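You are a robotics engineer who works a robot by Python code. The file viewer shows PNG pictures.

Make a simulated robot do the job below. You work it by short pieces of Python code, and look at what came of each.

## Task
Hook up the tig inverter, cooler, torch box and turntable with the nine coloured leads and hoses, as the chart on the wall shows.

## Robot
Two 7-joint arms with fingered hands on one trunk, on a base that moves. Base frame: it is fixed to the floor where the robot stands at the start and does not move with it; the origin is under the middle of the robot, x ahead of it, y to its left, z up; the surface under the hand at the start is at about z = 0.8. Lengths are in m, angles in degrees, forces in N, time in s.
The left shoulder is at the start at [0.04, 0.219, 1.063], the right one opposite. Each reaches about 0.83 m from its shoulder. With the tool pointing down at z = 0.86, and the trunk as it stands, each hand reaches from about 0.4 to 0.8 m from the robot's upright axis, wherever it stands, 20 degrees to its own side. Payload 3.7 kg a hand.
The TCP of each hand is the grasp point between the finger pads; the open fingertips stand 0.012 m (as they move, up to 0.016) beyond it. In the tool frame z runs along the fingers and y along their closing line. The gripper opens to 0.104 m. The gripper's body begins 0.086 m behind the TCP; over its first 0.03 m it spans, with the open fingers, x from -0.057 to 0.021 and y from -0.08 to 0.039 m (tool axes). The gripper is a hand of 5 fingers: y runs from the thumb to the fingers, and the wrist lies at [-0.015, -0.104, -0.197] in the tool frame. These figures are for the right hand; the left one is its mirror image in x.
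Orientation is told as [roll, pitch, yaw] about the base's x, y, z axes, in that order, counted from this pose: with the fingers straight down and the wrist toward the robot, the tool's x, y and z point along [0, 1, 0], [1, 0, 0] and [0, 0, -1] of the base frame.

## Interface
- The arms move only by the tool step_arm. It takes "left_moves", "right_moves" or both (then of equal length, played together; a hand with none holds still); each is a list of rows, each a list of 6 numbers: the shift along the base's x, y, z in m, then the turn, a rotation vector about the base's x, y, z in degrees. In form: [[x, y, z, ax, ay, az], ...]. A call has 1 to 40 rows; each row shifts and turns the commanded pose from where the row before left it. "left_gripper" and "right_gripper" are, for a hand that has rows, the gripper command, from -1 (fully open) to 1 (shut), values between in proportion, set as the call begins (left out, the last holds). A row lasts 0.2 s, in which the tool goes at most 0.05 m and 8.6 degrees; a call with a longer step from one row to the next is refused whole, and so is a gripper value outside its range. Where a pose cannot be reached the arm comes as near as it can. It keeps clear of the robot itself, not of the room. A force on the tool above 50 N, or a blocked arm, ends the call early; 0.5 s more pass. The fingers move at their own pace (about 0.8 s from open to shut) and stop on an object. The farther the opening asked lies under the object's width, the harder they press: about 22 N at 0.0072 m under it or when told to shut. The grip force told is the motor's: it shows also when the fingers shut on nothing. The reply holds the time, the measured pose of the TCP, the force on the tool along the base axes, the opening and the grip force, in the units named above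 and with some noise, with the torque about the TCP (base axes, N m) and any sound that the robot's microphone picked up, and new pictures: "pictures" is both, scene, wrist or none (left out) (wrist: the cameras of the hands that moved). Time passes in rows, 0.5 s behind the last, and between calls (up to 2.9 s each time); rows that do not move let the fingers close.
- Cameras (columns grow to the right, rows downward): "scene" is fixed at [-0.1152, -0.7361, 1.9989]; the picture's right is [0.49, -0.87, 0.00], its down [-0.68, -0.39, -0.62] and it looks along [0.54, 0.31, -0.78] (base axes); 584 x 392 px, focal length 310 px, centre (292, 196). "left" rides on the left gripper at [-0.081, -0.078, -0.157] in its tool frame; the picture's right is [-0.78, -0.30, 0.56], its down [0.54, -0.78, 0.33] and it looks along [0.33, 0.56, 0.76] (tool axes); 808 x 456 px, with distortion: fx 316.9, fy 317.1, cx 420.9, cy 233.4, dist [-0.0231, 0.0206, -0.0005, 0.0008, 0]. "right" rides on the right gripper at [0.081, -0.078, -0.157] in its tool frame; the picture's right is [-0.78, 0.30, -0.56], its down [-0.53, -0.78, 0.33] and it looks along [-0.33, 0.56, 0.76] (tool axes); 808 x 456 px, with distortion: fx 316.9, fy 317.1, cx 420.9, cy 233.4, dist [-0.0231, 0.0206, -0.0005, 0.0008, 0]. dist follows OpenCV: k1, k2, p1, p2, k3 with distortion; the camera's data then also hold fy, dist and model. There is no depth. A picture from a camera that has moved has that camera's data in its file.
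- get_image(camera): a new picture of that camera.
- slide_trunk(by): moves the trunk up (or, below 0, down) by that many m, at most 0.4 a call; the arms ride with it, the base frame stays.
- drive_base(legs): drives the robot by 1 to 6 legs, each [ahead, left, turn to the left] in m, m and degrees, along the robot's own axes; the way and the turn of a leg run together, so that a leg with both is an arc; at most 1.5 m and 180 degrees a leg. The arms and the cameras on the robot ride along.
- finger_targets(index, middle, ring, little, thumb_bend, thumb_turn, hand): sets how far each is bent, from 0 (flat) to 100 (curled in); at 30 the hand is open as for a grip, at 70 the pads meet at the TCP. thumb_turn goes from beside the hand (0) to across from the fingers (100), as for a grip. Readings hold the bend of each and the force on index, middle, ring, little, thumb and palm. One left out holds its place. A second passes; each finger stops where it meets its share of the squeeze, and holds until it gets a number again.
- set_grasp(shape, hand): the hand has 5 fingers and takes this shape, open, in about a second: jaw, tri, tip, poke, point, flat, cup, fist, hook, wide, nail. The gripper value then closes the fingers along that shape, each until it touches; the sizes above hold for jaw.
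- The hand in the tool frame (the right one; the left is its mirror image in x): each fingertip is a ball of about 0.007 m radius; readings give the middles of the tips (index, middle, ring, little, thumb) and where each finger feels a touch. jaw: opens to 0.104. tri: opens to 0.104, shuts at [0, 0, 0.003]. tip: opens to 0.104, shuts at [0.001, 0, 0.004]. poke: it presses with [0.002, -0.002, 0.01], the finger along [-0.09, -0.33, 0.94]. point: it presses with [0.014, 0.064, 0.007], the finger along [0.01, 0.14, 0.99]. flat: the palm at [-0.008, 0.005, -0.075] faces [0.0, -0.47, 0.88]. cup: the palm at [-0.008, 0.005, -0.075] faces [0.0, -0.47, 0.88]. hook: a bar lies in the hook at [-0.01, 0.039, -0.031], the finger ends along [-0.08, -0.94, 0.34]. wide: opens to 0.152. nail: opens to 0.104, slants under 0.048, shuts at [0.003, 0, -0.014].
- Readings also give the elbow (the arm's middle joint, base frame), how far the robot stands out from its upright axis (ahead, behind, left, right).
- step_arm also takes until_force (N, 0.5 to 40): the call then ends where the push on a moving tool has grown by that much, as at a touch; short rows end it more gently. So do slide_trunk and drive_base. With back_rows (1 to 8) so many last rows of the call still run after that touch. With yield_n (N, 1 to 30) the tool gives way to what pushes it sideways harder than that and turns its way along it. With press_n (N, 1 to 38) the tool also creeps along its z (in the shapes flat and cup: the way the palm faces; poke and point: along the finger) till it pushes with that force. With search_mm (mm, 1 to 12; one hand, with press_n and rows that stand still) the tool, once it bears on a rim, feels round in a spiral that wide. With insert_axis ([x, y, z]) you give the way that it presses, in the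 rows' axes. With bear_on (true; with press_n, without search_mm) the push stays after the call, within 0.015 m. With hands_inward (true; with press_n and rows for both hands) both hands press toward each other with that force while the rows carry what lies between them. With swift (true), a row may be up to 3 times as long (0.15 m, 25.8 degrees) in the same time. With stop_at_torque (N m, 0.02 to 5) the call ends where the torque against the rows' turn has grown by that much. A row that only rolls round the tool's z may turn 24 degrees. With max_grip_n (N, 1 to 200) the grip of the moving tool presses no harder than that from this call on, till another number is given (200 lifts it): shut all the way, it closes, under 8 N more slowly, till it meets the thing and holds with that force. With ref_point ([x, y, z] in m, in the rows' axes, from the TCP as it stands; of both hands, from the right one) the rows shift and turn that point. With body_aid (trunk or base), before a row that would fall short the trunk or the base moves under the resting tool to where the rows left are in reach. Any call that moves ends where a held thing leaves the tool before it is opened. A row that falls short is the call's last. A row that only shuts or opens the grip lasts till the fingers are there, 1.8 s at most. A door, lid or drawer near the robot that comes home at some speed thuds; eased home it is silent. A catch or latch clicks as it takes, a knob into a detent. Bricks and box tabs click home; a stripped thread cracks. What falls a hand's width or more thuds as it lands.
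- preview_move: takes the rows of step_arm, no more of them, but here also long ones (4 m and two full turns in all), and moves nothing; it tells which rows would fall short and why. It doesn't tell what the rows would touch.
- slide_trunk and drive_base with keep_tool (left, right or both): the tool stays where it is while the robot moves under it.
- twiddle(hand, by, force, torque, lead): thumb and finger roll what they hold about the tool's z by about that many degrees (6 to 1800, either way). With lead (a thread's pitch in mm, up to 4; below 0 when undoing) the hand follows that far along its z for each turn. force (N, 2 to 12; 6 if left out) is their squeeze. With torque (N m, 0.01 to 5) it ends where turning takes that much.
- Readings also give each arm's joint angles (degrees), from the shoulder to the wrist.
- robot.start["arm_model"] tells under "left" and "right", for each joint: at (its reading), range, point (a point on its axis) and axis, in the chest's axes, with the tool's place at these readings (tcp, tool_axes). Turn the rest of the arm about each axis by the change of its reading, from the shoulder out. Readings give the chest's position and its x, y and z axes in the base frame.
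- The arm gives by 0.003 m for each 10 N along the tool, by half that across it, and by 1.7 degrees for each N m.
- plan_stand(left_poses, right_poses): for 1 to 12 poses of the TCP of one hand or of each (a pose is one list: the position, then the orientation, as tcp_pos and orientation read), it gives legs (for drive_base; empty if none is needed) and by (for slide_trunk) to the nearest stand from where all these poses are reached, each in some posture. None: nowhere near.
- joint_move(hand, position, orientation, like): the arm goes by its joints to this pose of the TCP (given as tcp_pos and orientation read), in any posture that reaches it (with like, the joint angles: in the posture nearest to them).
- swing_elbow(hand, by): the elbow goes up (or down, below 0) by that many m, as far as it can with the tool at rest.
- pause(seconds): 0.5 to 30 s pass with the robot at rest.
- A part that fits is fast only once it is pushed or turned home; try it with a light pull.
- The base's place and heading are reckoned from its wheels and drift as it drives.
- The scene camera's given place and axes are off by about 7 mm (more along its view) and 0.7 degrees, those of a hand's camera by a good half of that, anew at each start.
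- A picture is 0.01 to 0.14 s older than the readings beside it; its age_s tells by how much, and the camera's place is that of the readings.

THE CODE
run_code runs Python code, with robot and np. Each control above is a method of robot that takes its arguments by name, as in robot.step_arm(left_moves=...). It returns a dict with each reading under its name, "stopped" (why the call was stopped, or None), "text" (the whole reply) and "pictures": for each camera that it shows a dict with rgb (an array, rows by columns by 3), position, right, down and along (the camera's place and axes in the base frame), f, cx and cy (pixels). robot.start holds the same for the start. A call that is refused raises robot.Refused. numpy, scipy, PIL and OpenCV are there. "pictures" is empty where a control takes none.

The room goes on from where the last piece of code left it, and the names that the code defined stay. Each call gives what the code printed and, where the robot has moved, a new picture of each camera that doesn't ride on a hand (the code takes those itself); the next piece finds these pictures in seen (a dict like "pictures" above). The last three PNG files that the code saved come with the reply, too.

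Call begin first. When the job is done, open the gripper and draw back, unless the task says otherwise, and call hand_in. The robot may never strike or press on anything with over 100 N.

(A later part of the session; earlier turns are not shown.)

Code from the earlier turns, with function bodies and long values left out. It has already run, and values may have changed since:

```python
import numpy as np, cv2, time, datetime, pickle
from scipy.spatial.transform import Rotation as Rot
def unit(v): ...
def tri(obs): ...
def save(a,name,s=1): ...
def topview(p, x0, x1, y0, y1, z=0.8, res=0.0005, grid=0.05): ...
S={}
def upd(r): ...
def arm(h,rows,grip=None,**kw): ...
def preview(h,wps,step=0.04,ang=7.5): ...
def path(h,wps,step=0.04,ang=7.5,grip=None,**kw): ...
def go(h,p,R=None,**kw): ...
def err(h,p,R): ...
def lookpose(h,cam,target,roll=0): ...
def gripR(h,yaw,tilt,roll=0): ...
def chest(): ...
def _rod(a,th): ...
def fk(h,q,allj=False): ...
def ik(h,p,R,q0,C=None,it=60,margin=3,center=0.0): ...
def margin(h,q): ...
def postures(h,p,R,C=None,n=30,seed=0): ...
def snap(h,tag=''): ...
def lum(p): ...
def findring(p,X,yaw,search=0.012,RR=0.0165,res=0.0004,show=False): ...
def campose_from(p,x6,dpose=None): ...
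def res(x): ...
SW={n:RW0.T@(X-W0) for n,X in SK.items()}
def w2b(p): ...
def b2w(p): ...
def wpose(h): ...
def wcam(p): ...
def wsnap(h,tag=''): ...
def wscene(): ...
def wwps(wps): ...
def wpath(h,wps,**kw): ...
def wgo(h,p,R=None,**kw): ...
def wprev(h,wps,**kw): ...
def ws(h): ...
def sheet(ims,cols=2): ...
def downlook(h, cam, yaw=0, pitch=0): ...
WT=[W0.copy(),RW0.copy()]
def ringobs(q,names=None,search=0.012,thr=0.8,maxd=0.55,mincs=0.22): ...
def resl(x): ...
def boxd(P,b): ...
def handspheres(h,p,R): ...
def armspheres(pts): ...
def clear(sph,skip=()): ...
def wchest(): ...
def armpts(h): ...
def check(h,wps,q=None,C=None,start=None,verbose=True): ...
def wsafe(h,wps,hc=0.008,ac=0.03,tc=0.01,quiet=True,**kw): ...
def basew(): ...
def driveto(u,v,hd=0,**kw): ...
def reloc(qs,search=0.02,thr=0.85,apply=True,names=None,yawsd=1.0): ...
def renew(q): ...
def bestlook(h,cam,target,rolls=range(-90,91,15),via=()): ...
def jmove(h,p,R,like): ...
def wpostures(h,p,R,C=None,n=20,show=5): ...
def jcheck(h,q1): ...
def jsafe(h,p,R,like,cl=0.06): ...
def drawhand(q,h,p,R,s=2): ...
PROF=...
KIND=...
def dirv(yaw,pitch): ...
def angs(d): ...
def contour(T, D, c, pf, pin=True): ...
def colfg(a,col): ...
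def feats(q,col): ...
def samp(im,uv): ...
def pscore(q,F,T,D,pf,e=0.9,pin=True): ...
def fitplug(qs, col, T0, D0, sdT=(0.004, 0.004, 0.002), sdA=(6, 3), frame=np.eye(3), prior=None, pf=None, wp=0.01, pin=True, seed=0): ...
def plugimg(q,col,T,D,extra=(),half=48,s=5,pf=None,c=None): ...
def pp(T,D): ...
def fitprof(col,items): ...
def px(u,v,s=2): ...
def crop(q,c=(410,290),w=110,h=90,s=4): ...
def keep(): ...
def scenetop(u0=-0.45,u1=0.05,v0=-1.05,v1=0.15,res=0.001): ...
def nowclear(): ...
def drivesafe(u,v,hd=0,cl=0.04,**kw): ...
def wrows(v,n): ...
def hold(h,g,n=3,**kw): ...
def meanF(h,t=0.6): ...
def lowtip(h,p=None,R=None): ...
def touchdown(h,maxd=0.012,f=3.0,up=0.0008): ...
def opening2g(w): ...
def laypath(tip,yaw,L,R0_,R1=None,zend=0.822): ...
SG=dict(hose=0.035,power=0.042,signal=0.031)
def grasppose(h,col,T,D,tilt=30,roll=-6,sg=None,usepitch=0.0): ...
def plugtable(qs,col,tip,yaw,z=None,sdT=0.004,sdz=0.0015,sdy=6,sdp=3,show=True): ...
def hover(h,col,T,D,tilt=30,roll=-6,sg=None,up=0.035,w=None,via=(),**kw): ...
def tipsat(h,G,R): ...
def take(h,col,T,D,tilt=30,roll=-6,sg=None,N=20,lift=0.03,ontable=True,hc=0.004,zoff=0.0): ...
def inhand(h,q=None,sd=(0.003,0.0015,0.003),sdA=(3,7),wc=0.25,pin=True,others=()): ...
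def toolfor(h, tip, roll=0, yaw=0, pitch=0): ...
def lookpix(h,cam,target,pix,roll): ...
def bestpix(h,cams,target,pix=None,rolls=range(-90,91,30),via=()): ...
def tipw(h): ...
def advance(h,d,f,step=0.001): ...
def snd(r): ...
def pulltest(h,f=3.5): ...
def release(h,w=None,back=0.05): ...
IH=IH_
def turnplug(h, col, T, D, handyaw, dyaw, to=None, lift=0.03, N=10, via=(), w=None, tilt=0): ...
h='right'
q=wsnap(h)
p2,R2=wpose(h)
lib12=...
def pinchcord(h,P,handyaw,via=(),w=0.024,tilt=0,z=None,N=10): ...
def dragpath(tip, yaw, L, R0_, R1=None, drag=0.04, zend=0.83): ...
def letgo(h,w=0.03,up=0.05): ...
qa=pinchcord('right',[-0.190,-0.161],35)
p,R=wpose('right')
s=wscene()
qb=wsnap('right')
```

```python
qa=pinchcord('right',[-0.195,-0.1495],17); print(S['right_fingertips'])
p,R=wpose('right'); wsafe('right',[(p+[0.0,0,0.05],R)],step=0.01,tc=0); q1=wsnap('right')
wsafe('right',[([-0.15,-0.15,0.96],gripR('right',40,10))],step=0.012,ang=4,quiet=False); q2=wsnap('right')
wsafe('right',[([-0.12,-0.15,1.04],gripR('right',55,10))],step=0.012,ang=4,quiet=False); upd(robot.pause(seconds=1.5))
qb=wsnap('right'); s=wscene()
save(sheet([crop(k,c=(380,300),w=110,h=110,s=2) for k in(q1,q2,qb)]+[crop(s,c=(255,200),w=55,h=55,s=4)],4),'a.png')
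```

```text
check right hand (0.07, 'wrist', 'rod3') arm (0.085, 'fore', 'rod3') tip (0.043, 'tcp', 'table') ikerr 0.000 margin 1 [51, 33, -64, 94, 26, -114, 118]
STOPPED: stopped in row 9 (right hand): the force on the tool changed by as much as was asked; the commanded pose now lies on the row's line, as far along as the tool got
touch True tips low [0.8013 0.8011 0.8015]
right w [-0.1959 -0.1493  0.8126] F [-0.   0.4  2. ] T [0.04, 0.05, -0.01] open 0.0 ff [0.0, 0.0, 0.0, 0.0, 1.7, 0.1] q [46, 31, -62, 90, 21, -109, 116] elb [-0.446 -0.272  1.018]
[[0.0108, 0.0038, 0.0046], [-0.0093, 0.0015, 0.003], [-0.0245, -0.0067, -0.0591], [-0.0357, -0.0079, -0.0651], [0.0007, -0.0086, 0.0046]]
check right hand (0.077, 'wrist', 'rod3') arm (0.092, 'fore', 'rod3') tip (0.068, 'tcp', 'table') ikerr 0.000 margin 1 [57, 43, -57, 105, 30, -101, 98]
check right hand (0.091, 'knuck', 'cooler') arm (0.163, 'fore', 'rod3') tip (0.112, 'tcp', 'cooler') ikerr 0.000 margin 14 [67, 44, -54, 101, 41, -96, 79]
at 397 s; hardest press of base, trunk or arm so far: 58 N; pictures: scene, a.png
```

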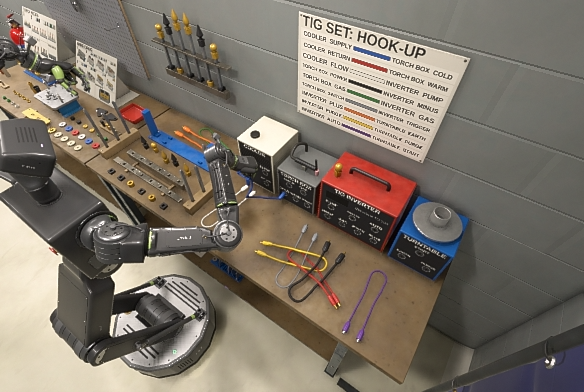

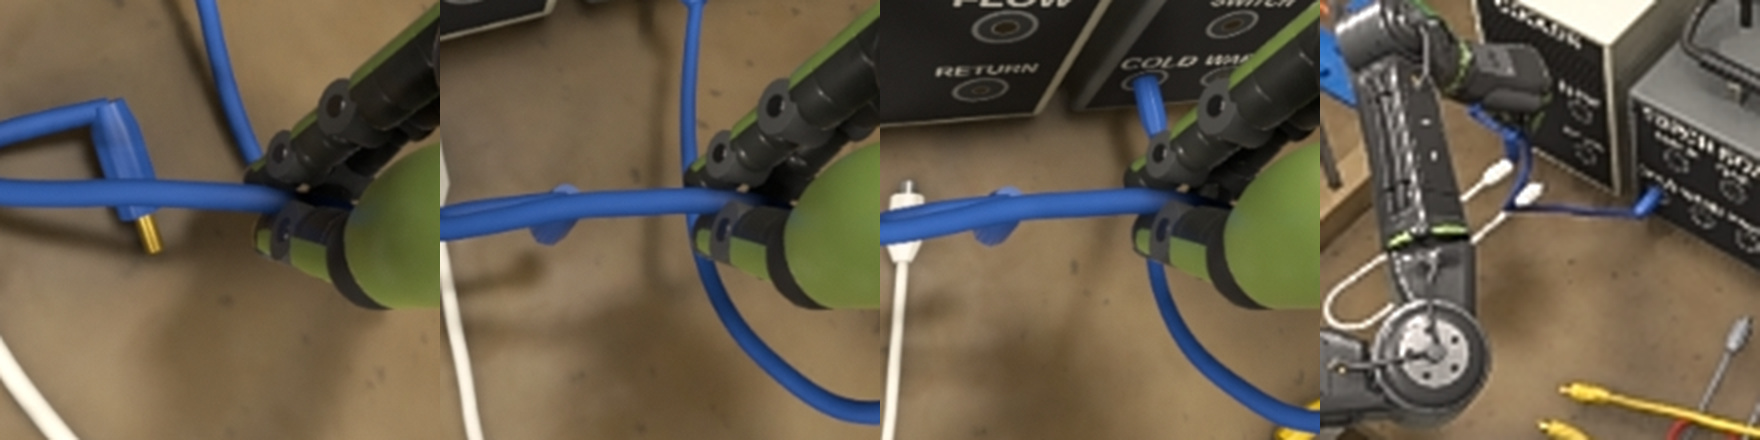

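```python
ws('right'); ws('left'); ql=wsnap('left')
save(sheet([qb['rgb'],ql['rgb']]),'a.png')
```

```text
right w [-0.1202 -0.1509  1.0405] F [-0.9 -0.6 -1. ] T [-0.03, 0.0, 0.01] open 0.0 ff [0.0, 0.0, 0.0, 0.0, 0.0, 0.1] q [67, 43, -54, 101, 40, -97, 78] elb [-0.427 -0.327  1.128]
left w [-0.33    0.4429  1.3291] F [-0.   0.1  0.6] T [0.01, 0.02, -0.02] open 0.036 ff [0.0, 0.0, 0.0, 0.1, 0.0, 0.1] q [23, 131, 1, 100, -35, 68, -141] elb [-0.715  0.558  1.407]
at 398 s; hardest press of base, trunk or arm so far: 58 N; pictures: scene, a.png
```

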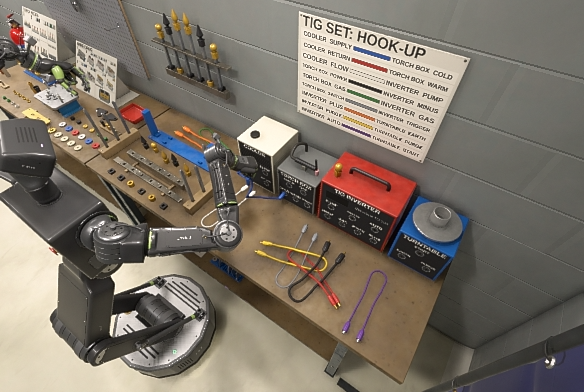

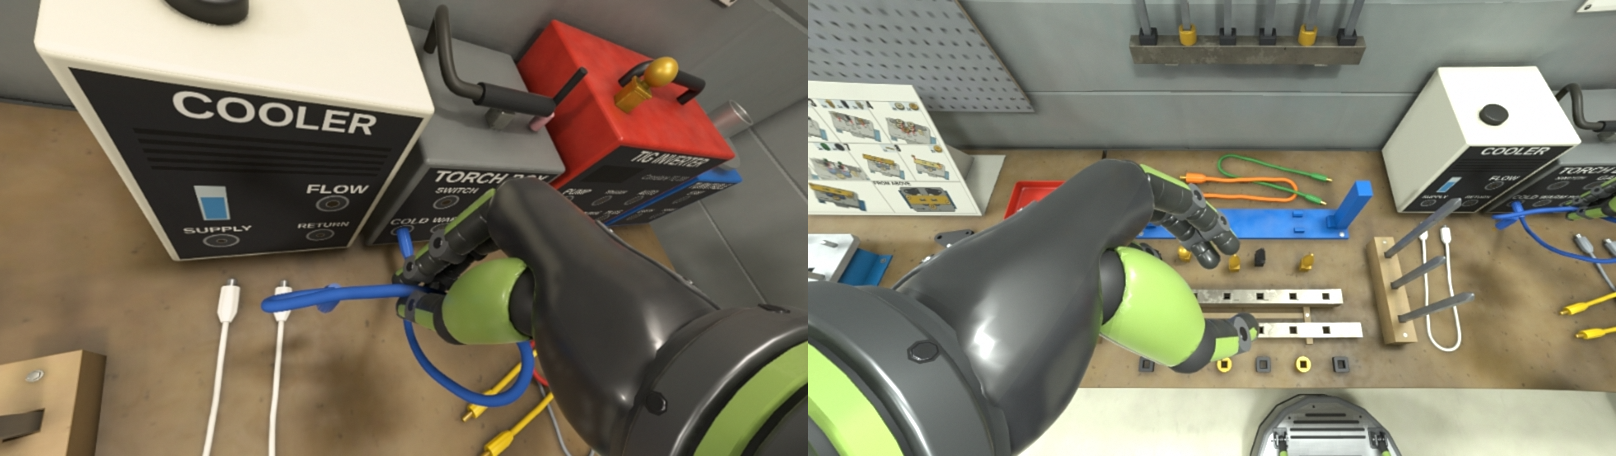

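```python
qb=wsnap('right'); X,e=tri([(qb,(327,297)),(ql,(695,221))]); print(X,e)
p,R=wpose('right'); off=R.T@(X-p); print(off)
save(crop(ql,c=(720,220),w=60,h=40,s=5),'b.png')
R1=gripR('right',95,10); o=R1@off; print(o)
def at(u,v,z): return (np.array([u,v,z])-o,R1)   # place of the plug's middle
wsafe('right',[at(-0.075,-0.135,0.88)],step=0.012,ang=4,quiet=False); upd(robot.pause(seconds=1.5)); q1=wsnap('right')
wsafe('right',[at(-0.078,-0.135,0.846),at(-0.10,-0.135,0.832),at(-0.125,-0.135,0.812)],step=0.006,quiet=False); q2=wsnap('right'); ws('right')
save(sheet([crop(k,c=(360,300),w=130,h=110,s=2.5) for k in(q1,q2)],2),'a.png')
```

```text
[-0.0924 -0.1171  0.9429] [array([-0.6, -1.1]), array([0.3, 0.4])]
[0.0265 0.0033 0.1036]
[-0.0006  0.0442 -0.0974]
check right hand (0.033, 'knuck', 'cooler') arm (0.164, 'fore', 'cooler') tip (0.066, 'tcp', 'cooler') ikerr 0.000 margin 24 [62, 47, -52, 80, 64, -64, 23]
check right hand (0.033, 'knuck', 'torch') arm (0.154, 'fore', 'cooler') tip (0.068, 'tcp', 'cooler') ikerr 0.000 margin 52 [51, 54, -53, 91, 60, -56, 30]
right w [-0.1243 -0.1773  0.9099] F [-0.4  0.4 -1.4] T [-0.03, -0.02, 0.02] open 0.0 ff [0.0, 0.0, 0.1, 0.0, 0.1, 0.1] q [52, 54, -54, 91, 60, -56, 31] elb [-0.489 -0.364  1.091]
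at 408 s; hardest press of base, trunk or arm so far: 58 N; pictures: scene, b.png, a.png
```

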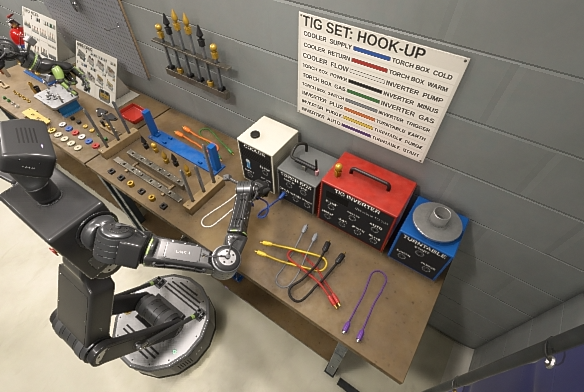

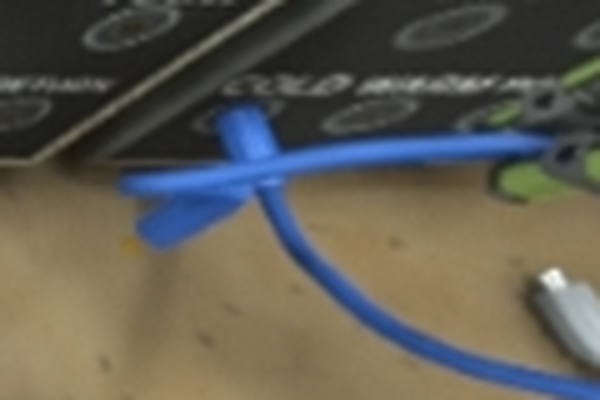

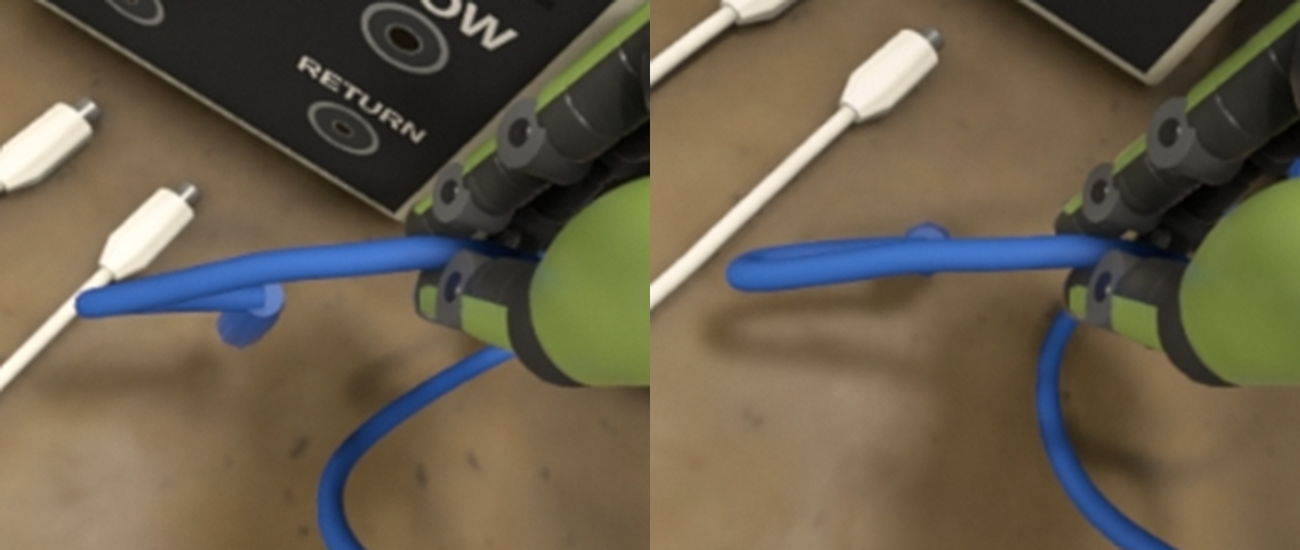

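```python
p,R=wpose('right')
wsafe('right',[(p+[-0.035,0,-0.015],R),(p+[-0.06,0,-0.04],R)],step=0.006,quiet=False); q1=wsnap('right')
wsafe('right',[(p+[-0.08,0,-0.075],R)],step=0.006,quiet=False); q2=wsnap('right'); ws('right')
save(sheet([crop(k,c=(360,280),w=130,h=110,s=2.5) for k in(q1,q2)],2),'a.png')
```

```text
check right hand (0.093, 'curl', 'table') arm (0.206, 'fore', 'cooler') tip (0.059, 'tcp', 'table') ikerr 0.000 margin 41 [42, 61, -55, 102, 54, -49, 39]
check right hand (0.058, 'curl', 'table') arm (0.174, 'fore', 'table') tip (0.024, 'tcp', 'table') ikerr 0.000 margin 40 [36, 62, -56, 103, 49, -45, 42]
right w [-0.2061 -0.1771  0.8344] F [-1.   0.4  0.6] T [0.02, 0.01, -0.04] open 0.0 ff [0.1, 0.1, 0.1, 0.0, 0.0, 0.0] q [36, 62, -55, 104, 48, -45, 42] elb [-0.547 -0.392  1.085]
at 414 s; hardest press of base, trunk or arm so far: 58 N; pictures: scene, a.png
```

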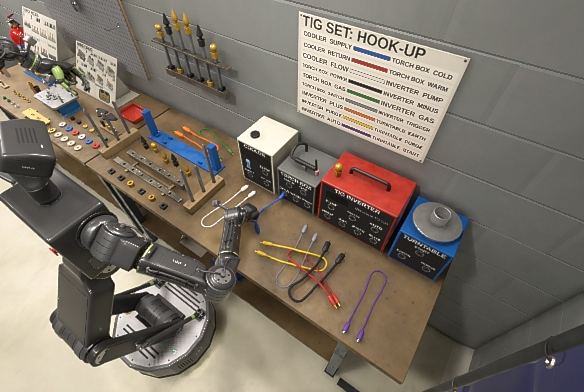

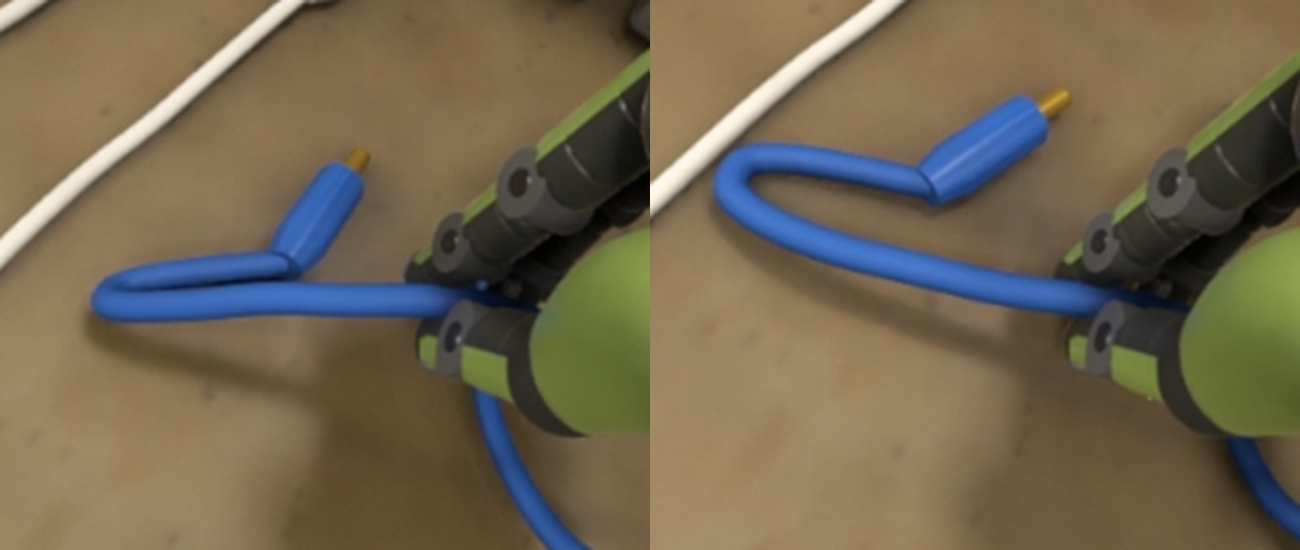

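```python
p,R=wpose('right'); wsafe('right',[(p+[-0.005,-0.04,-0.005],R)],step=0.006,tc=0)
letgo('right'); upd(robot.set_grasp(shape='tip',hand='right')); hold('right',opening2g(0.03),2)
wsafe('right',[([-0.15,-0.21,0.91],gripR('right',55,15))],quiet=False); qb=wsnap('right'); reloc([qb]); qb=renew(qb)
save(topview(qb,-0.30,0.0,-0.30,0.0,z=0.8085,res=0.0005),'a.png')
```

```text
check right hand (0.107, 'curl', 'table') arm (0.221, 'fore', 'table') tip (0.073, 'tcp', 'table') ikerr 0.000 margin 36 [42, 56, -48, 105, 33, -73, 82]
reloc n=10 rms 0.21 px  du -0.2 dv -0.4 mm yaw -0.08 dz -0.1 ['FLOW', 'MINUS', 'POWER', 'PUMP', 'RETURN', 'SUPPLY', 'SWITCH', 'TGAS', 'TRIGGER', 'WARM']
at 424 s; hardest press of base, trunk or arm so far: 58 N; pictures: scene, a.png
```

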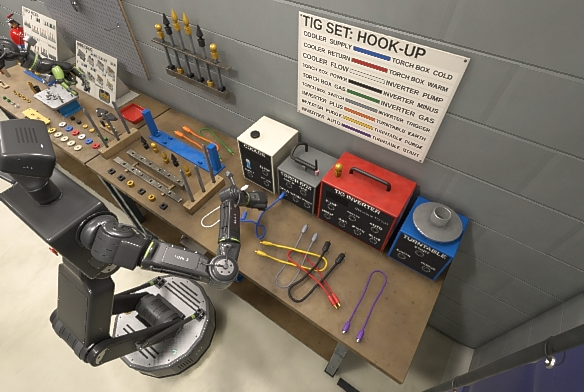

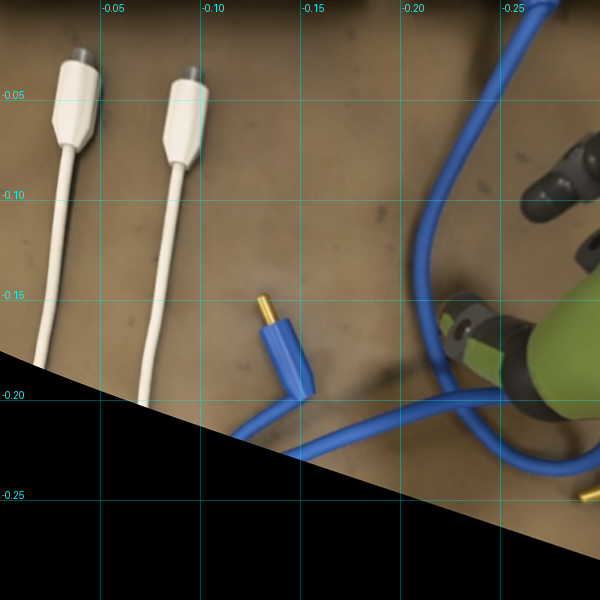

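```python
lib13=r'''
def pick(h,col,T,D,views=(),tilt=40,sg=None,N=15,via=(),w=None,lift=0.03,roll=0,ontable=True,sdz=0.0015,sdp=3):
    sg=sg or SG[KIND[col]]
    qh=hover(h,col,T,D,tilt=tilt,roll=roll,sg=sg,via=via,w=w)
    T,D,s=fitplug([qh]+list(views),col,T,D,sdT=(0.002,0.002,sdz),sdA=(3,sdp)); print('refit',pp(T,D),'%.2f'%s)
    im0=plugimg(qh,col,T,D,half=56,s=4)
    qa=take(h,col,T,D,tilt=tilt,roll=roll,sg=sg,N=N,lift=lift,ontable=ontable)
    q,T2,D2=inhand(h,sdA=(6,9))
    return [im0,plugimg(qa,col,T,D,half=56,s=4),plugimg(q,col,T2,D2,half=56,s=4)]
def endclear(h,sock,roll,**kw):
    pf=PROF[KIND[IH[h]['col']]]; tp,tR=toolfor(h,SW[sock]+[pf[0]+0.002,0,0],roll=roll,**kw)
    return clear(handspheres(h,tp,tR))
def lineup(h,sock,roll,via=(),us=(-0.025,-0.012,-0.005),off=(0,0,0),hc=0.006,ac=0.03,pitch=0,yaw=0):
    col=IH[h]['col']; ims=[]
    for k,u in enumerate(us):
        tp,tR=toolfor(h,SW[sock]+[u,0,0]+off,roll=roll,pitch=pitch,yaw=yaw)
        wsafe(h,(list(via) if k==0 else [])+[(tp,tR)],step=0.012 if k==0 else 0.005,ang=4,quiet=k>0,hc=hc,ac=ac)
        q,T,D=inhand(h,sd=(0.002,0.0015,0.003),sdA=(5,6) if k==0 else (3,4)); ims.append(plugimg(q,col,T,D,extra=[SW[sock]],half=56,s=4))
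        print('   tip off mm',((T-SW[sock])*1e3).round(1),'end clearance',endclear(h,sock,roll,pitch=pitch,yaw=yaw))
    return ims
def showheld(h,sock,s=4):
    q=wsnap(h); p,R=q['wtcp']; I=IH[h]; return plugimg(q,I['col'],p+R@I['T'],R@I['D'],extra=[SW[sock]],half=56,s=s)
def pushhome(h,sock,fmax=20,step=0.0015,nmax=18):
    lp=PROF[KIND[IH[h]['col']]][0]; out=[]; snapd=False; after=0
    for k in range(nmax):
        r=arm(h,wrows([step,0,0],1)+[[0]*6]*2); F=np.array(S[h+'_mean force'])@WT[1]; u=tipw(h)[0]
        hd=[l for l in r['text'].split('\n') if l.startswith('heard')]
        out.append((round(float(u*1e3),1),round(float(F[0]),1))+tuple(hd))
        if hd and any(w in hd[0] for w in('snap','click')): snapd=True
        if snapd:
            after+=1
            if after>1 or F[0]<-9: break
        if F[0]<-fmax or r.get('stopped') or u>lp+0.009: break
    print('push',out,'side',F[1:].round(1)); return snapd
def enter(h,sock):
    lp=PROF[KIND[IH[h]['col']]][0]; u0=tipw(h)[0]
    hit=advance(h,min(0.0085,lp-0.001)-u0,3.0); F=meanF(h,0.5); u=tipw(h)[0]
    print('enter: stopped',hit,'tip u %.1f mm'%(u*1e3),'F',F.round(1)); return u
DONE={}
'''
open('lib13.py','w').write(lib13); exec(lib13); DONE['COLD']='blue'
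SG.update(hose=0.037,power=0.046,signal=0.031)
TA,DA=plugtable([qb],'blue',[-0.149,-0.131],24)
ims=pick('right','blue',TA,DA,[qb],tilt=42)
for ro in [25,35,45,55]: print(ro,endclear('right','SUPPLY',ro))
save(sheet(ims,3),'a.png')
```

```text
blue tip [-0.1478 -0.1304  0.809 ] yaw 23.0 pitch -0.4 score 1.01
check right hand (0.045, 'knuck', 'table') arm (0.128, 'fore', 'table') tip (0.036, 'tcp', 'table') ikerr 0.000 margin 30 [20, 42, -48, 113, -9, -80, 136]
right w [-0.1808 -0.1465  0.8457] F [ 0.1 -0.8  0.9] T [-0.05, -0.01, 0.04] open 0.0296 ff [0.0, 0.0, 0.1, 0.1, 0.1, 0.0] q [21, 42, -48, 112, -9, -80, 135] elb [-0.555 -0.323  0.986]
refit tip [-0.1476 -0.1301  0.8096] yaw 23.4 pitch -0.6 0.81
STOPPED: stopped in row 9 (right hand): the force on the tool changed by as much as was asked; the commanded pose now lies on the row's line, as far along as the tool got
touch True tips low [0.801  0.8328 0.802 ]
right w [-0.1842 -0.1456  0.8128] F [ 0.2 -0.3  1.6] T [0.02, 0.01, 0.0] open 0.0065 ff [15.7, 0.0, 0.0, 0.0, 15.4, 0.0] q [19, 41, -50, 108, -12, -76, 138] elb [-0.561 -0.315  0.977]
tips [[0.0007, 0.0091, 0.0033], [-0.0085, -0.0032, -0.0557], [-0.0009, -0.016, 0.0026]]
right w [-0.1841 -0.1447  0.8423] F [ 0.  -0.2 -0.3] T [-0.03, -0.01, 0.0] open 0.0065 ff [15.5, 0.1, 0.0, 0.0, 15.4, 0.1] q [20, 42, -48, 112, -10, -80, 135] elb [-0.555 -0.321  0.983]
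inhand [ 0.0285 -0.0059  0.034 ] tilt 43.9 skew -3.7 moved mm [ 1.  -5.9  5.1] score 0.83 gaps [12.6 41.2 12.6] s [42.2 91.9 43.2] | world tip [-0.1469 -0.1228  0.8359] yaw 26.8 pitch -2.1
25 (0.011, 'wrist', 'rod2')
35 (0.039, 'thumb', 'cooler')
45 (0.039, 'thumb', 'cooler')
55 (0.038, 'knuck', 'table')
at 436 s; hardest press of base, trunk or arm so far: 58 N; pictures: scene, a.png
```

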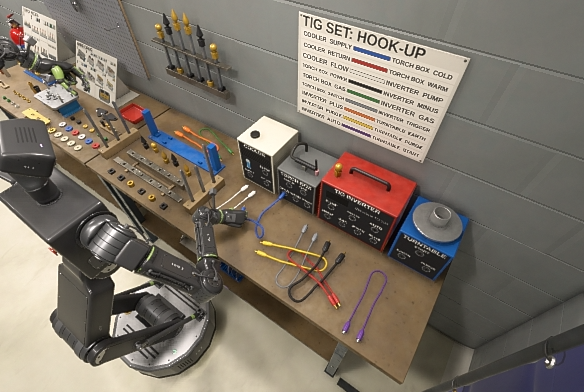

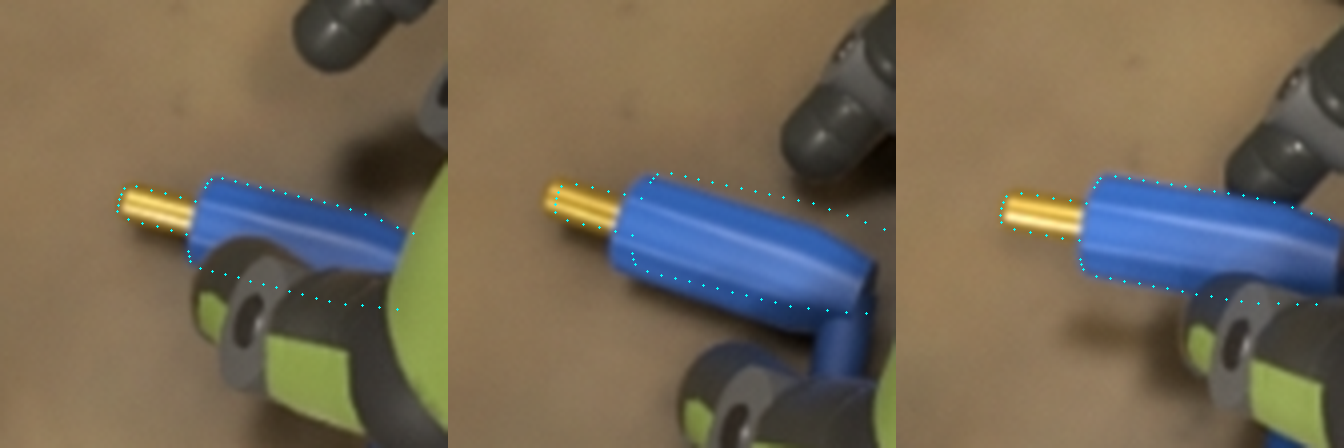

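```python
via=[toolfor('right',[-0.11,-0.11,0.87],roll=25,yaw=15)]
ims=lineup('right','SUPPLY',40,via=via); ws('right')
save(sheet(ims,3),'a.png')
```

```text
check right hand (0.045, 'knuck', 'table') arm (0.066, 'fore', 'rod2') tip (0.038, 'tcp', 'table') ikerr 0.000 margin 19 [37, 15, -35, 84, 10, -83, 152]
inhand [ 0.0271 -0.0053  0.0365] tilt 47.7 skew -2.8 moved mm [-1.4  0.5  2.5] score 0.86 gaps [12.7 37.6 12.4] s [43.  95.3 44.2] | world tip [-0.0232 -0.036   0.8573] yaw 1.9 pitch -3.2
   tip off mm [-23.2   1.5  -2.7] end clearance (0.04, 'knuck', 'table')
inhand [ 0.0271 -0.0051  0.037 ] tilt 49.2 skew -2.3 moved mm [-0.   0.2  0.5] score 0.88 gaps [12.7 35.4 12.3] s [43.3 96.7 44.7] | world tip [-0.0136 -0.0369  0.8605] yaw 0.7 pitch -1.8
   tip off mm [-13.6   0.7   0.5] end clearance (0.037, 'knuck', 'table')
inhand [ 0.0268 -0.005   0.0375] tilt 50.7 skew -1.9 moved mm [-0.3  0.1  0.6] score 0.88 gaps [12.7 33.5 12.1] s [43.5 97.8 45. ] | world tip [-0.006  -0.0383  0.8593] yaw 0.4 pitch -1.3
   tip off mm [-6.  -0.7 -0.7] end clearance (0.035, 'knuck', 'table')
right w [-0.0515 -0.0432  0.8604] F [-0.4 -0.1 -1.1] T [0.0, 0.01, -0.01] open 0.0065 ff [15.5, 0.0, 0.0, 0.0, 15.1, 0.0] q [36, 13, -35, 81, 4, -78, 155] elb [-0.459 -0.178  0.966]
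at 443 s; hardest press of base, trunk or arm so far: 58 N; pictures: scene, a.png
```

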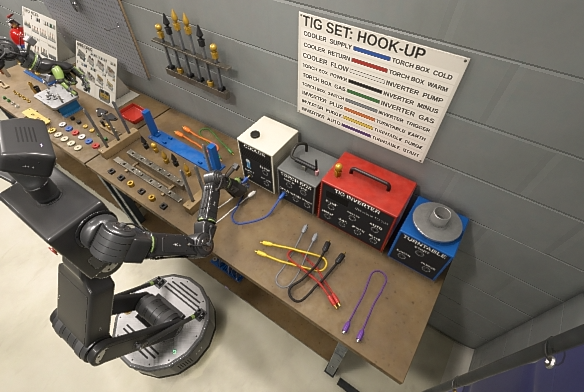

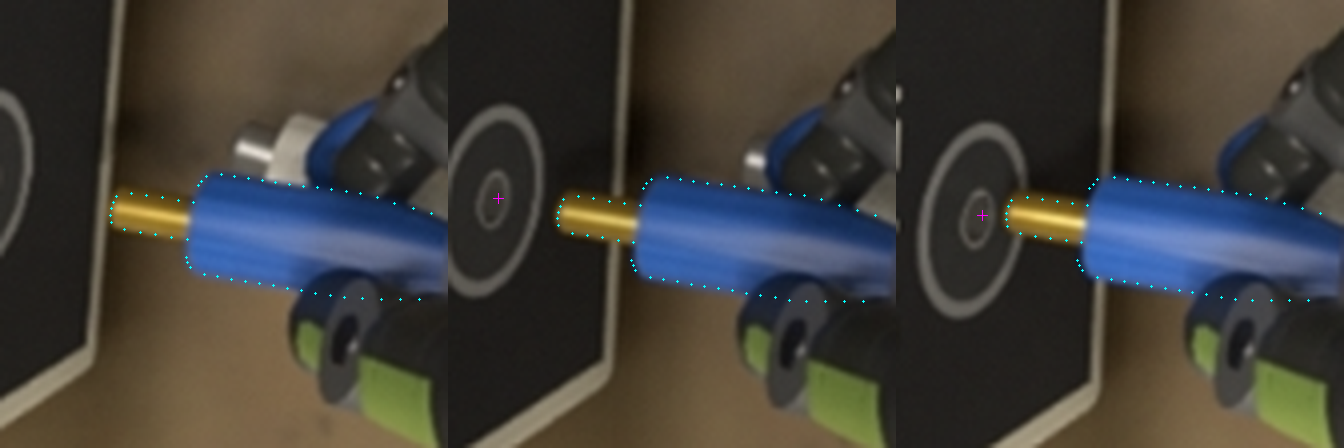

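```python
lib13+=r'''
def seenoff(q,sock):
    f=findring(q,SW[sock],0,search=0.007)
    if not f or f['sc']<0.55: print('   ring not seen',f and round(f['sc'],2)); return np.zeros(3)
    r=unit(SW[sock]-q['position']); d=f['X']-SW[sock]; d=d-r*(d@r)
    print('   ring %.2f off mm'%f['sc'],(d*1e3).round(1)); return d
def final(h,sock,u=-0.003,extra=(0,0,0)):
    q,T,D=inhand(h,sd=(0.0015,0.001,0.002),sdA=(2,3)); d=seenoff(q,sock)
    e=SW[sock]+d+[u,0,0]+extra-T; print('   correct mm',(e*1e3).round(1))
    if np.linalg.norm(e)<0.012: arm(h,wrows(e/2,2))
    q,T,D=inhand(h,sd=(0.001,0.001,0.001),sdA=(1.5,2)); d=seenoff(q,sock); print('   left mm',((T-SW[sock]-d)*1e3).round(1))
    return plugimg(q,IH[h]['col'],T,D,extra=[SW[sock]],half=56,s=4)
'''
open('lib13.py','w').write(lib13); D_=DONE; exec(lib13); DONE=D_
ims=[final('right','SUPPLY')]
u=enter('right','SUPPLY'); ims.append(showheld('right','SUPPLY'))
if u>0.004:
    ok=pushhome('right','SUPPLY'); ims.append(showheld('right','SUPPLY'))
ws('right'); save(sheet(ims,3),'a.png')
```

```text
inhand [ 0.0267 -0.0049  0.0377] tilt 50.9 skew -1.8 moved mm [-0.1  0.1  0.1] score 0.89 gaps [12.7 33.4 12.1] s [43.5 97.9 45.1] | world tip [-0.006  -0.0382  0.8592] yaw 0.5 pitch -1.5
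   ring 0.76 off mm [0.7 0.7 0.7]
   correct mm [3.7 1.3 1.4]
inhand [ 0.0268 -0.0048  0.0374] tilt 50.5 skew -1.5 moved mm [ 0.1  0.1 -0.3] score 0.87 gaps [12.8 33.7 12. ] s [43.3 97.6 45. ] | world tip [-0.0025 -0.037   0.861 ] yaw 0.1 pitch -1.3
   ring 0.70 off mm [1.  0.6 0.8]
   left mm [-3.5 -0.   0.3]
STOPPED: stopped in row 8 (right hand): the force on the tool changed by as much as was asked; the commanded pose now lies on the row's line, as far along as the tool got
enter: stopped True tip u 3.4 mm F [-2.3 -0.4 -0.3]
right w [-0.0428 -0.0416  0.861 ] F [-3.  -0.  -0.2] T [0.0, 0.01, 0.01] open 0.0062 ff [15.6, 0.1, 0.0, 0.0, 15.4, 0.0] q [37, 12, -35, 78, 4, -77, 155] elb [-0.45  -0.173  0.973]
at 448 s; hardest press of base, trunk or arm so far: 58 N; pictures: scene, a.png
```

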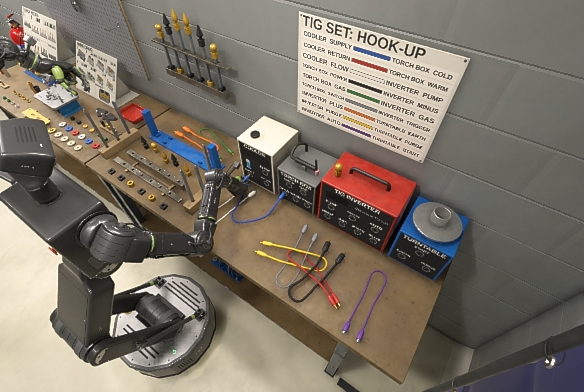

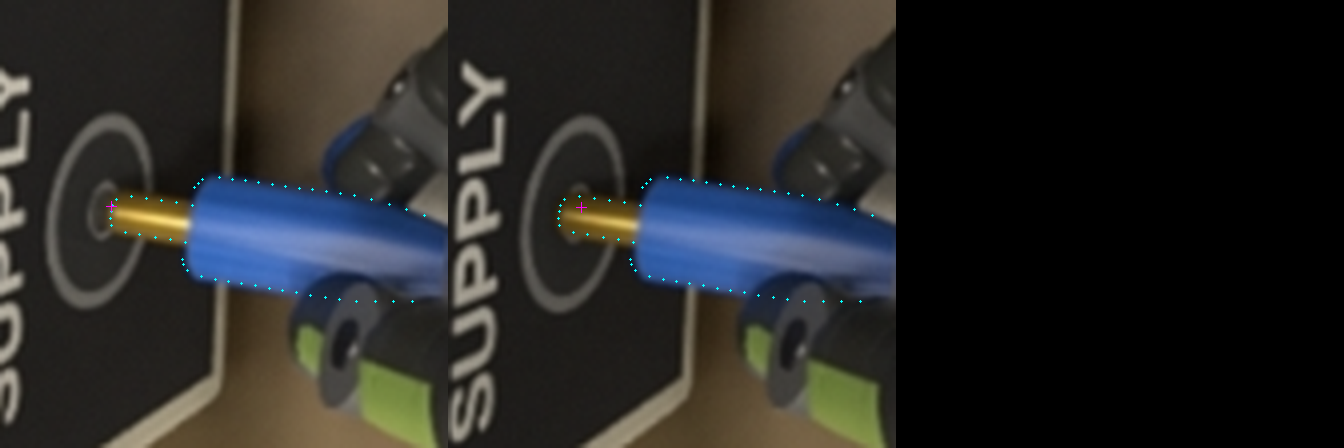

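```python
ok=pushhome('right','SUPPLY',fmax=6,nmax=5); ims=[showheld('right','SUPPLY',s=6)]; ws('right'); save(sheet(ims,1),'a.png')
```

```text
push [(3.7, -5.1), (4.0, -7.0)] side [ 0.4 -0.5]
right w [-0.0421 -0.0424  0.8614] F [-7.  -0.1 -1.6] T [0.01, 0.01, 0.05] open 0.0062 ff [15.7, 0.0, 0.0, 0.0, 15.8, 0.0] q [37, 12, -34, 78, 4, -77, 154] elb [-0.449 -0.171  0.97 ]
at 450 s; hardest press of base, trunk or arm so far: 58 N; pictures: scene, a.png
```

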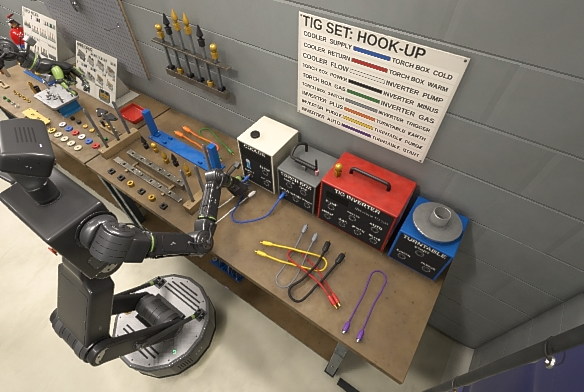

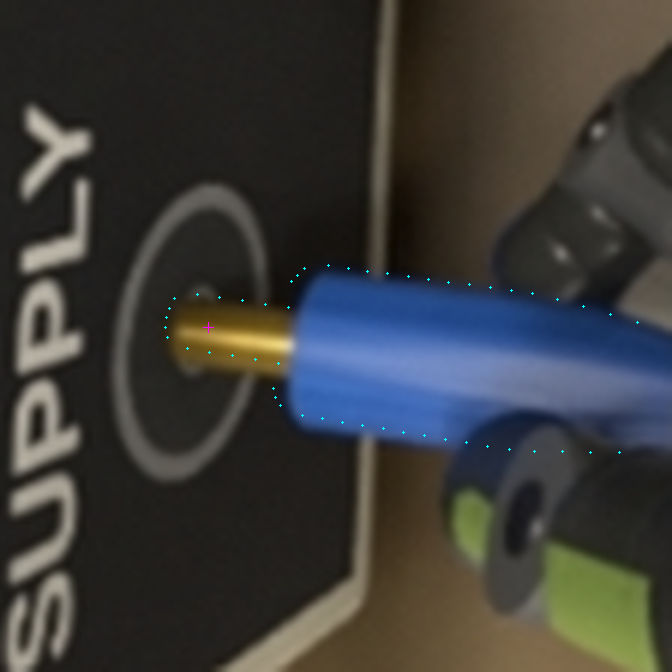

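```python
lib13+=r'''
def touchfix(h,sock):
    # the tip bears on the panel: its ray meets the panel at its true place
    q,T,D=inhand(h,sd=(0.0015,0.001,0.002),sdA=(2,3)); f=findring(q,SW[sock],0,search=0.007)
    C=f['X'] if f and f['sc']>0.5 else SW[sock]
    r=unit(T-q['position']); X=T+r*(0-T[0])/r[0]; off=X-C; print('   on panel off mm',(off*1e3).round(1),'grazing %.2f'%r[0],'ring',f and round(f['sc'],2))
    return off,r
def shiftIH(h,dT):
    I=IH[h]; p,R=wpose(h); tp=np.array(S[h+'_fingertips']); m=(tp[0]+tp[4])/2; s=(I['T']-m)@I['D']; c=I['T']-I['D']*s
    I['T']=I['T']+R.T@dT; I['D']=unit(I['T']-c)
'''
open('lib13.py','w').write(lib13); D_=DONE; exec(lib13); DONE=D_
arm('right',wrows([-0.003,0,0],1)+[[0]*6]*2); print(S['right_mean force'])
off,r=touchfix('right','SUPPLY'); ims=[showheld('right','SUPPLY')]
arm('right',wrows([-0.002,0,0],2)); arm('right',wrows(-off/2,2))
ims.append(showheld('right','SUPPLY'))
advance('right',0.010,3.0); print(tipw('right'),meanF('right')); ims.append(showheld('right','SUPPLY'))
save(sheet(ims,3),'a.png')
```

```text
[-3.99, 0.31, -0.52]
inhand [ 0.0248 -0.0063  0.039 ] tilt 55.1 skew -3.5 moved mm [-2.1 -1.5  1.6] score 0.76 gaps [12.7 28.5 12.4] s [ 43.9 100.1  44.7] | world tip [ 0.0026 -0.0348  0.8597] yaw 4.7 pitch -3.7
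   on panel off mm [0.  1.6 1.4] grazing 0.50 ring 0.71
STOPPED: stopped in row 7 (right hand): the force on the tool changed by as much as was asked; the commanded pose now lies on the row's line, as far along as the tool got
[ 0.0028 -0.0364  0.8571] [-1.3219  0.093  -0.49  ]
at 457 s; hardest press of base, trunk or arm so far: 58 N; pictures: scene, a.png
```

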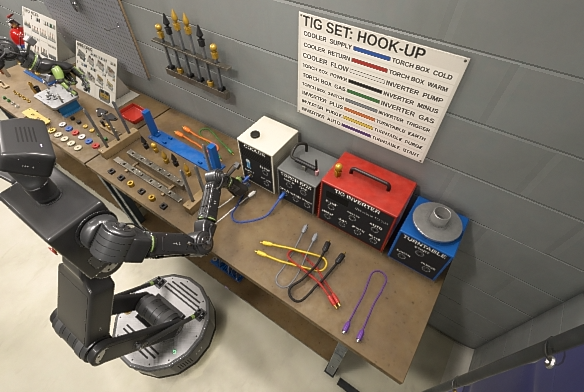

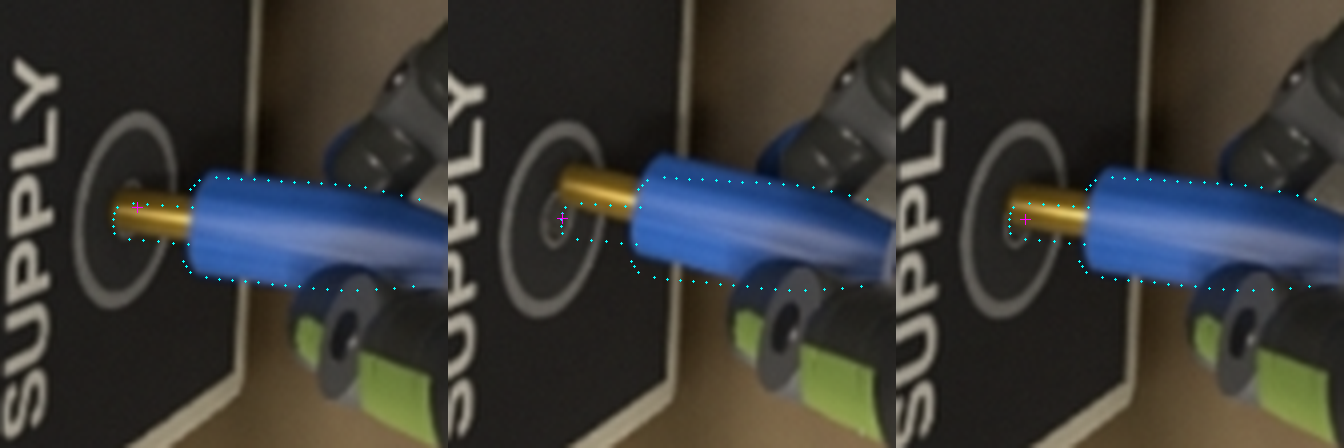

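```python
lib14=r'''
def imgfit(q,col,T,D,sl=0.003,sa=0.002,sr=7,sp=0.0,pin=True,seed=0,piv=None):
    # only what the picture shows: shift along and across, turn in the picture (and, with sp, lean toward the camera)
    pf=PROF[KIND[col]]; piv=piv or pf[0]+pf[3]*0.7; M=T-D*piv; r=unit(M-q['position']); n=unit(np.cross(D,r)); m=np.cross(n,D)
    F=feats(q,col); rng=np.random.default_rng(seed); sd=np.array([sl,sa,sr,max(sp,1e-3)]); mu=np.zeros(4); C=np.diag(sd**2)
    def un(X):
        Dn=D+np.tan(np.radians(X[:,2:3]))*n+np.tan(np.radians(X[:,3:4]))*m; Dn/=np.linalg.norm(Dn,axis=1)[:,None]
        return M+X[:,0:1]*n+X[:,1:2]*D+Dn*piv,Dn
    for it in range(13):
        X=rng.multivariate_normal(mu,C,1500 if it<3 else 300); Tn,Dn=un(X); e=[2.5,2.0,1.5,1.2][it] if it<4 else 0.9
        s0=pscore(q,F,Tn,Dn,pf,e,pin); s=s0-((X/sd)**2*[0.003,0.003,0.003,0.012]).sum(1)
        i=np.argsort(-s)[:(50 if it<3 else 25)]; mu=X[i].mean(0); C=np.cov(X[i].T)*1.8+np.diag((sd*0.01)**2)
    Tn,Dn=un(mu[None]); return Tn[0],Dn[0],float(s0[i].mean())
def track(h,q=None,**kw):
    q=q or wsnap(h); p,R=q['wtcp']; I=IH[h]; T0=p+R@I['T']; tp=q['tips']; piv=float((I['T']-(tp[0]+tp[4])/2)@I['D'])
    T,D,s=imgfit(q,I['col'],T0,R@I['D'],piv=piv,**kw); I['T']=R.T@(T-p); I['D']=R.T@D
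    return q,T,D,s,np.linalg.norm(T-T0)
def holepos(q,sock):
    f=findring(q,SW[sock],0,search=0.007)
    if not f or f['sc']<0.55: return SW[sock].copy(),0
    r=unit(SW[sock]-q['position']); d=f['X']-SW[sock]; d=d-r*(d@r)
    return (SW[sock]+d,f['sc']) if np.linalg.norm(d)<0.003 else (SW[sock].copy(),0)
def seek(h,sock,tries=4,usedepth=True):
    col=IH[h]['col']; pf=PROF[KIND[col]]; ims=[]
    for k in range(tries):
        for j in range(3):
            q,T,D,s,mv=track(h); H,sc=holepos(q,sock); e=H+[-0.003,0,0]-T
            print('  try %d: off mm'%k,((T-H)*1e3).round(1),'yaw %.1f pitch %.1f'%angs(D),'fit %.2f moved %.1f ring %.2f'%(s,mv*1e3,sc))
            if np.linalg.norm(e[1:])<0.0007 and abs(e[0])<0.0025: break
            if np.linalg.norm(e)>0.016 or s<0.3: print('  far off'); ims.append(plugimg(q,col,T,D,extra=[H],half=48,s=4)); return False,ims
            arm(h,wrows(e/2,2))
        ims.append(plugimg(q,col,T,D,extra=[H],half=48,s=4))
        du=H[0]; hit=advance(h,min(0.010,pf[0]-0.001)+du-tipw(h)[0],3.0); F=meanF(h,0.5); u=tipw(h)[0]-du
        if hit and u<0.0055:
            u1=u; r=arm(h,wrows([0.0015,0,0],2)+[[0]*6]*2); F2=np.array(S[h+'_mean force'])@WT[1]; u=tipw(h)[0]-du
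            print('  stopped at u %.1f F %.1f; 3 mm more: u %.1f F %.1f'%(u1*1e3,F[0],u*1e3,F2[0]))
            if u-u1>0.0018 and F2[0]>-4.5 or u>0.0065: return True,ims
            arm(h,wrows([-0.003,0,0],1))
        else:
            print('  in: u %.1f'%(u*1e3),'F',F.round(1)); return True,ims
        q,T,D,s,mv=track(h); H,sc=holepos(q,sock); r=unit(T-q['position']); ims.append(plugimg(q,col,T,D,extra=[H],half=48,s=4))
        t=(H[0]-T[0])/r[0] if r[0]>0.2 and usedepth else 0; t=float(np.clip(t,-0.006,0.006))
        print('  touch: off mm',((T+r*t-H)*1e3).round(1),'depth fix %.1f'%(t*1e3),'grazing %.2f'%r[0],'fit %.2f'%s)
        shiftIH(h,r*t); arm(h,wrows([-0.002,0,0],2))
    return False,ims
'''
open('lib14.py','w').write(lib14); exec(lib14)
h='right'
q,T,D,s,mv=track(h); H,sc=holepos(q,'SUPPLY'); r=unit(T-q['position']); t=(H[0]-T[0])/r[0]; print((T+r*t-H)*1e3,t,s,angs(D))
im=plugimg(q,'blue',T,D,extra=[H],half=48,s=4); shiftIH(h,r*t); arm(h,wrows([-0.002,0,0],2))
ok,ims=seek('right','SUPPLY',3); print(ok); ws(h)
save(sheet([im]+ims+[showheld(h,'SUPPLY',s=3)],4),'a.png')
```

```text
[ 0.     -2.0228 -0.9655] -0.003107159103446084 0.8241541385650635 (np.float64(1.19731302421063), np.float64(-4.373361599047071))
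  try 0: off mm [-3.3 -1.4 -0.9] yaw 0.2 pitch -1.2 fit 0.82 moved 0.8 ring 0.71
  try 0: off mm [-3.7 -1.3  1.1] yaw 0.3 pitch -1.1 fit 0.82 moved 0.1 ring 0.71
  try 0: off mm [-2.   0.4  0.1] yaw 0.3 pitch -1.1 fit 0.84 moved 0.1 ring 0.70
STOPPED: stopped in row 11 (right hand): the force on the tool changed by as much as was asked; the commanded pose now lies on the row's line, as far along as the tool got
  in: u 5.9 F [-0.7 -0.3 -1.1]
True
right w [-0.0379 -0.0402  0.8599] F [-0.2 -0.6 -0.5] T [-0.02, -0.01, -0.03] open 0.0056 ff [16.2, 0.1, 0.1, 0.1, 15.6, 0.1] q [38, 11, -34, 77, 3, -77, 154] elb [-0.449 -0.168  0.973]
at 465 s; hardest press of base, trunk or arm so far: 58 N; pictures: scene, a.png
```

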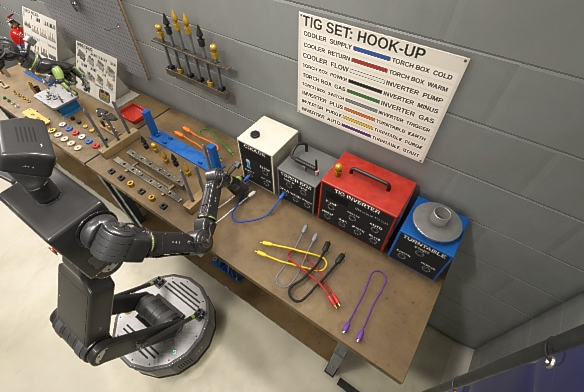

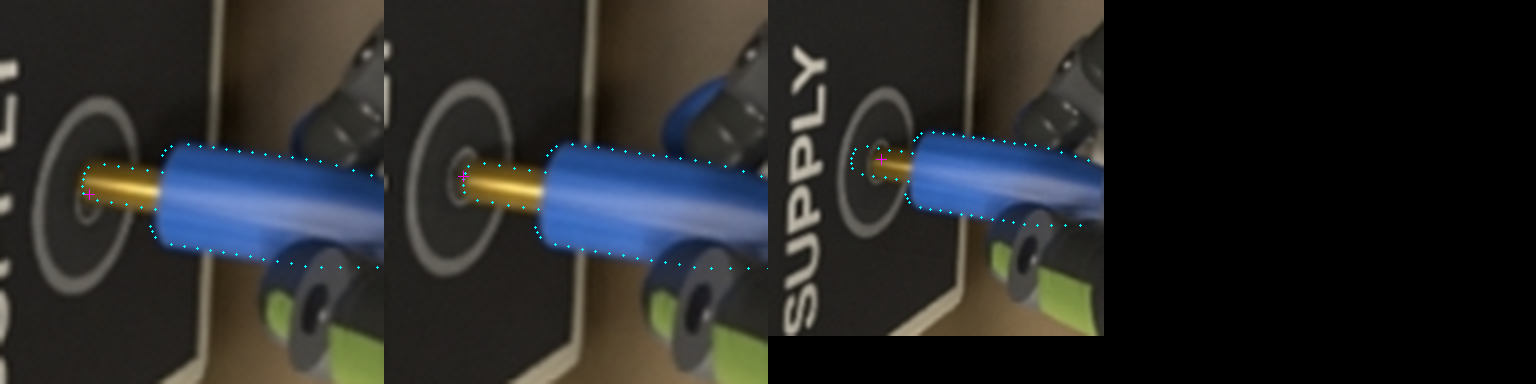

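```python
lib14+=r'''
def finish(h,sock,back=0.05,fmax=20):
    ok=pushhome(h,sock,fmax=fmax); im=showheld(h,sock,s=3)
    if not ok: print('NO SNAP'); return False,im
    if not pulltest(h): print('PULL FAILED'); return False,im
    DONE[sock]=IH[h]['col']; release(h,back=back); print('DONE',len(DONE),sock); return True,im
'''
open('lib14.py','w').write(lib14); exec(lib14)
ok,im=finish('right','SUPPLY')
if ok:
    wsafe('right',[([-0.15,-0.15,0.98],gripR('right',50,25,20))],quiet=False); qb=wsnap('right')
    save(sheet([im,qb['rgb']]),'a.png')
else: save(im,'a.png')
```

```text
push [(7.9, -3.4), (8.9, -5.0), (11.3, -5.1), (11.5, -5.0), (12.1, -7.9), (12.3, -9.3), (12.7, -11.8), (13.2, -14.1), (13.9, -14.9), (14.3, -15.9), (16.1, -16.7), (17.1, -16.9), (20.3, -16.5), (22.5, -17.0), (22.2, -16.6), (25.7, -13.3, 'heard: snap')] side [-2.   2.8]
pull (u mm, N) [(25.3, -8.8), (24.3, -4.8), (24.2, -3.5), (24.1, -0.4), (23.8, 1.6), (23.4, 5.9)]
DONE 2 SUPPLY
check right hand (0.071, 'knuck', 'table') arm (0.093, 'fore', 'rod3') tip (0.075, 'tcp', 'cooler') ikerr 0.000 margin 24 [46, 45, -32, 101, 50, -91, 83]
at 489 s; hardest press of base, trunk or arm so far: 58 N; pictures: scene, a.png
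```

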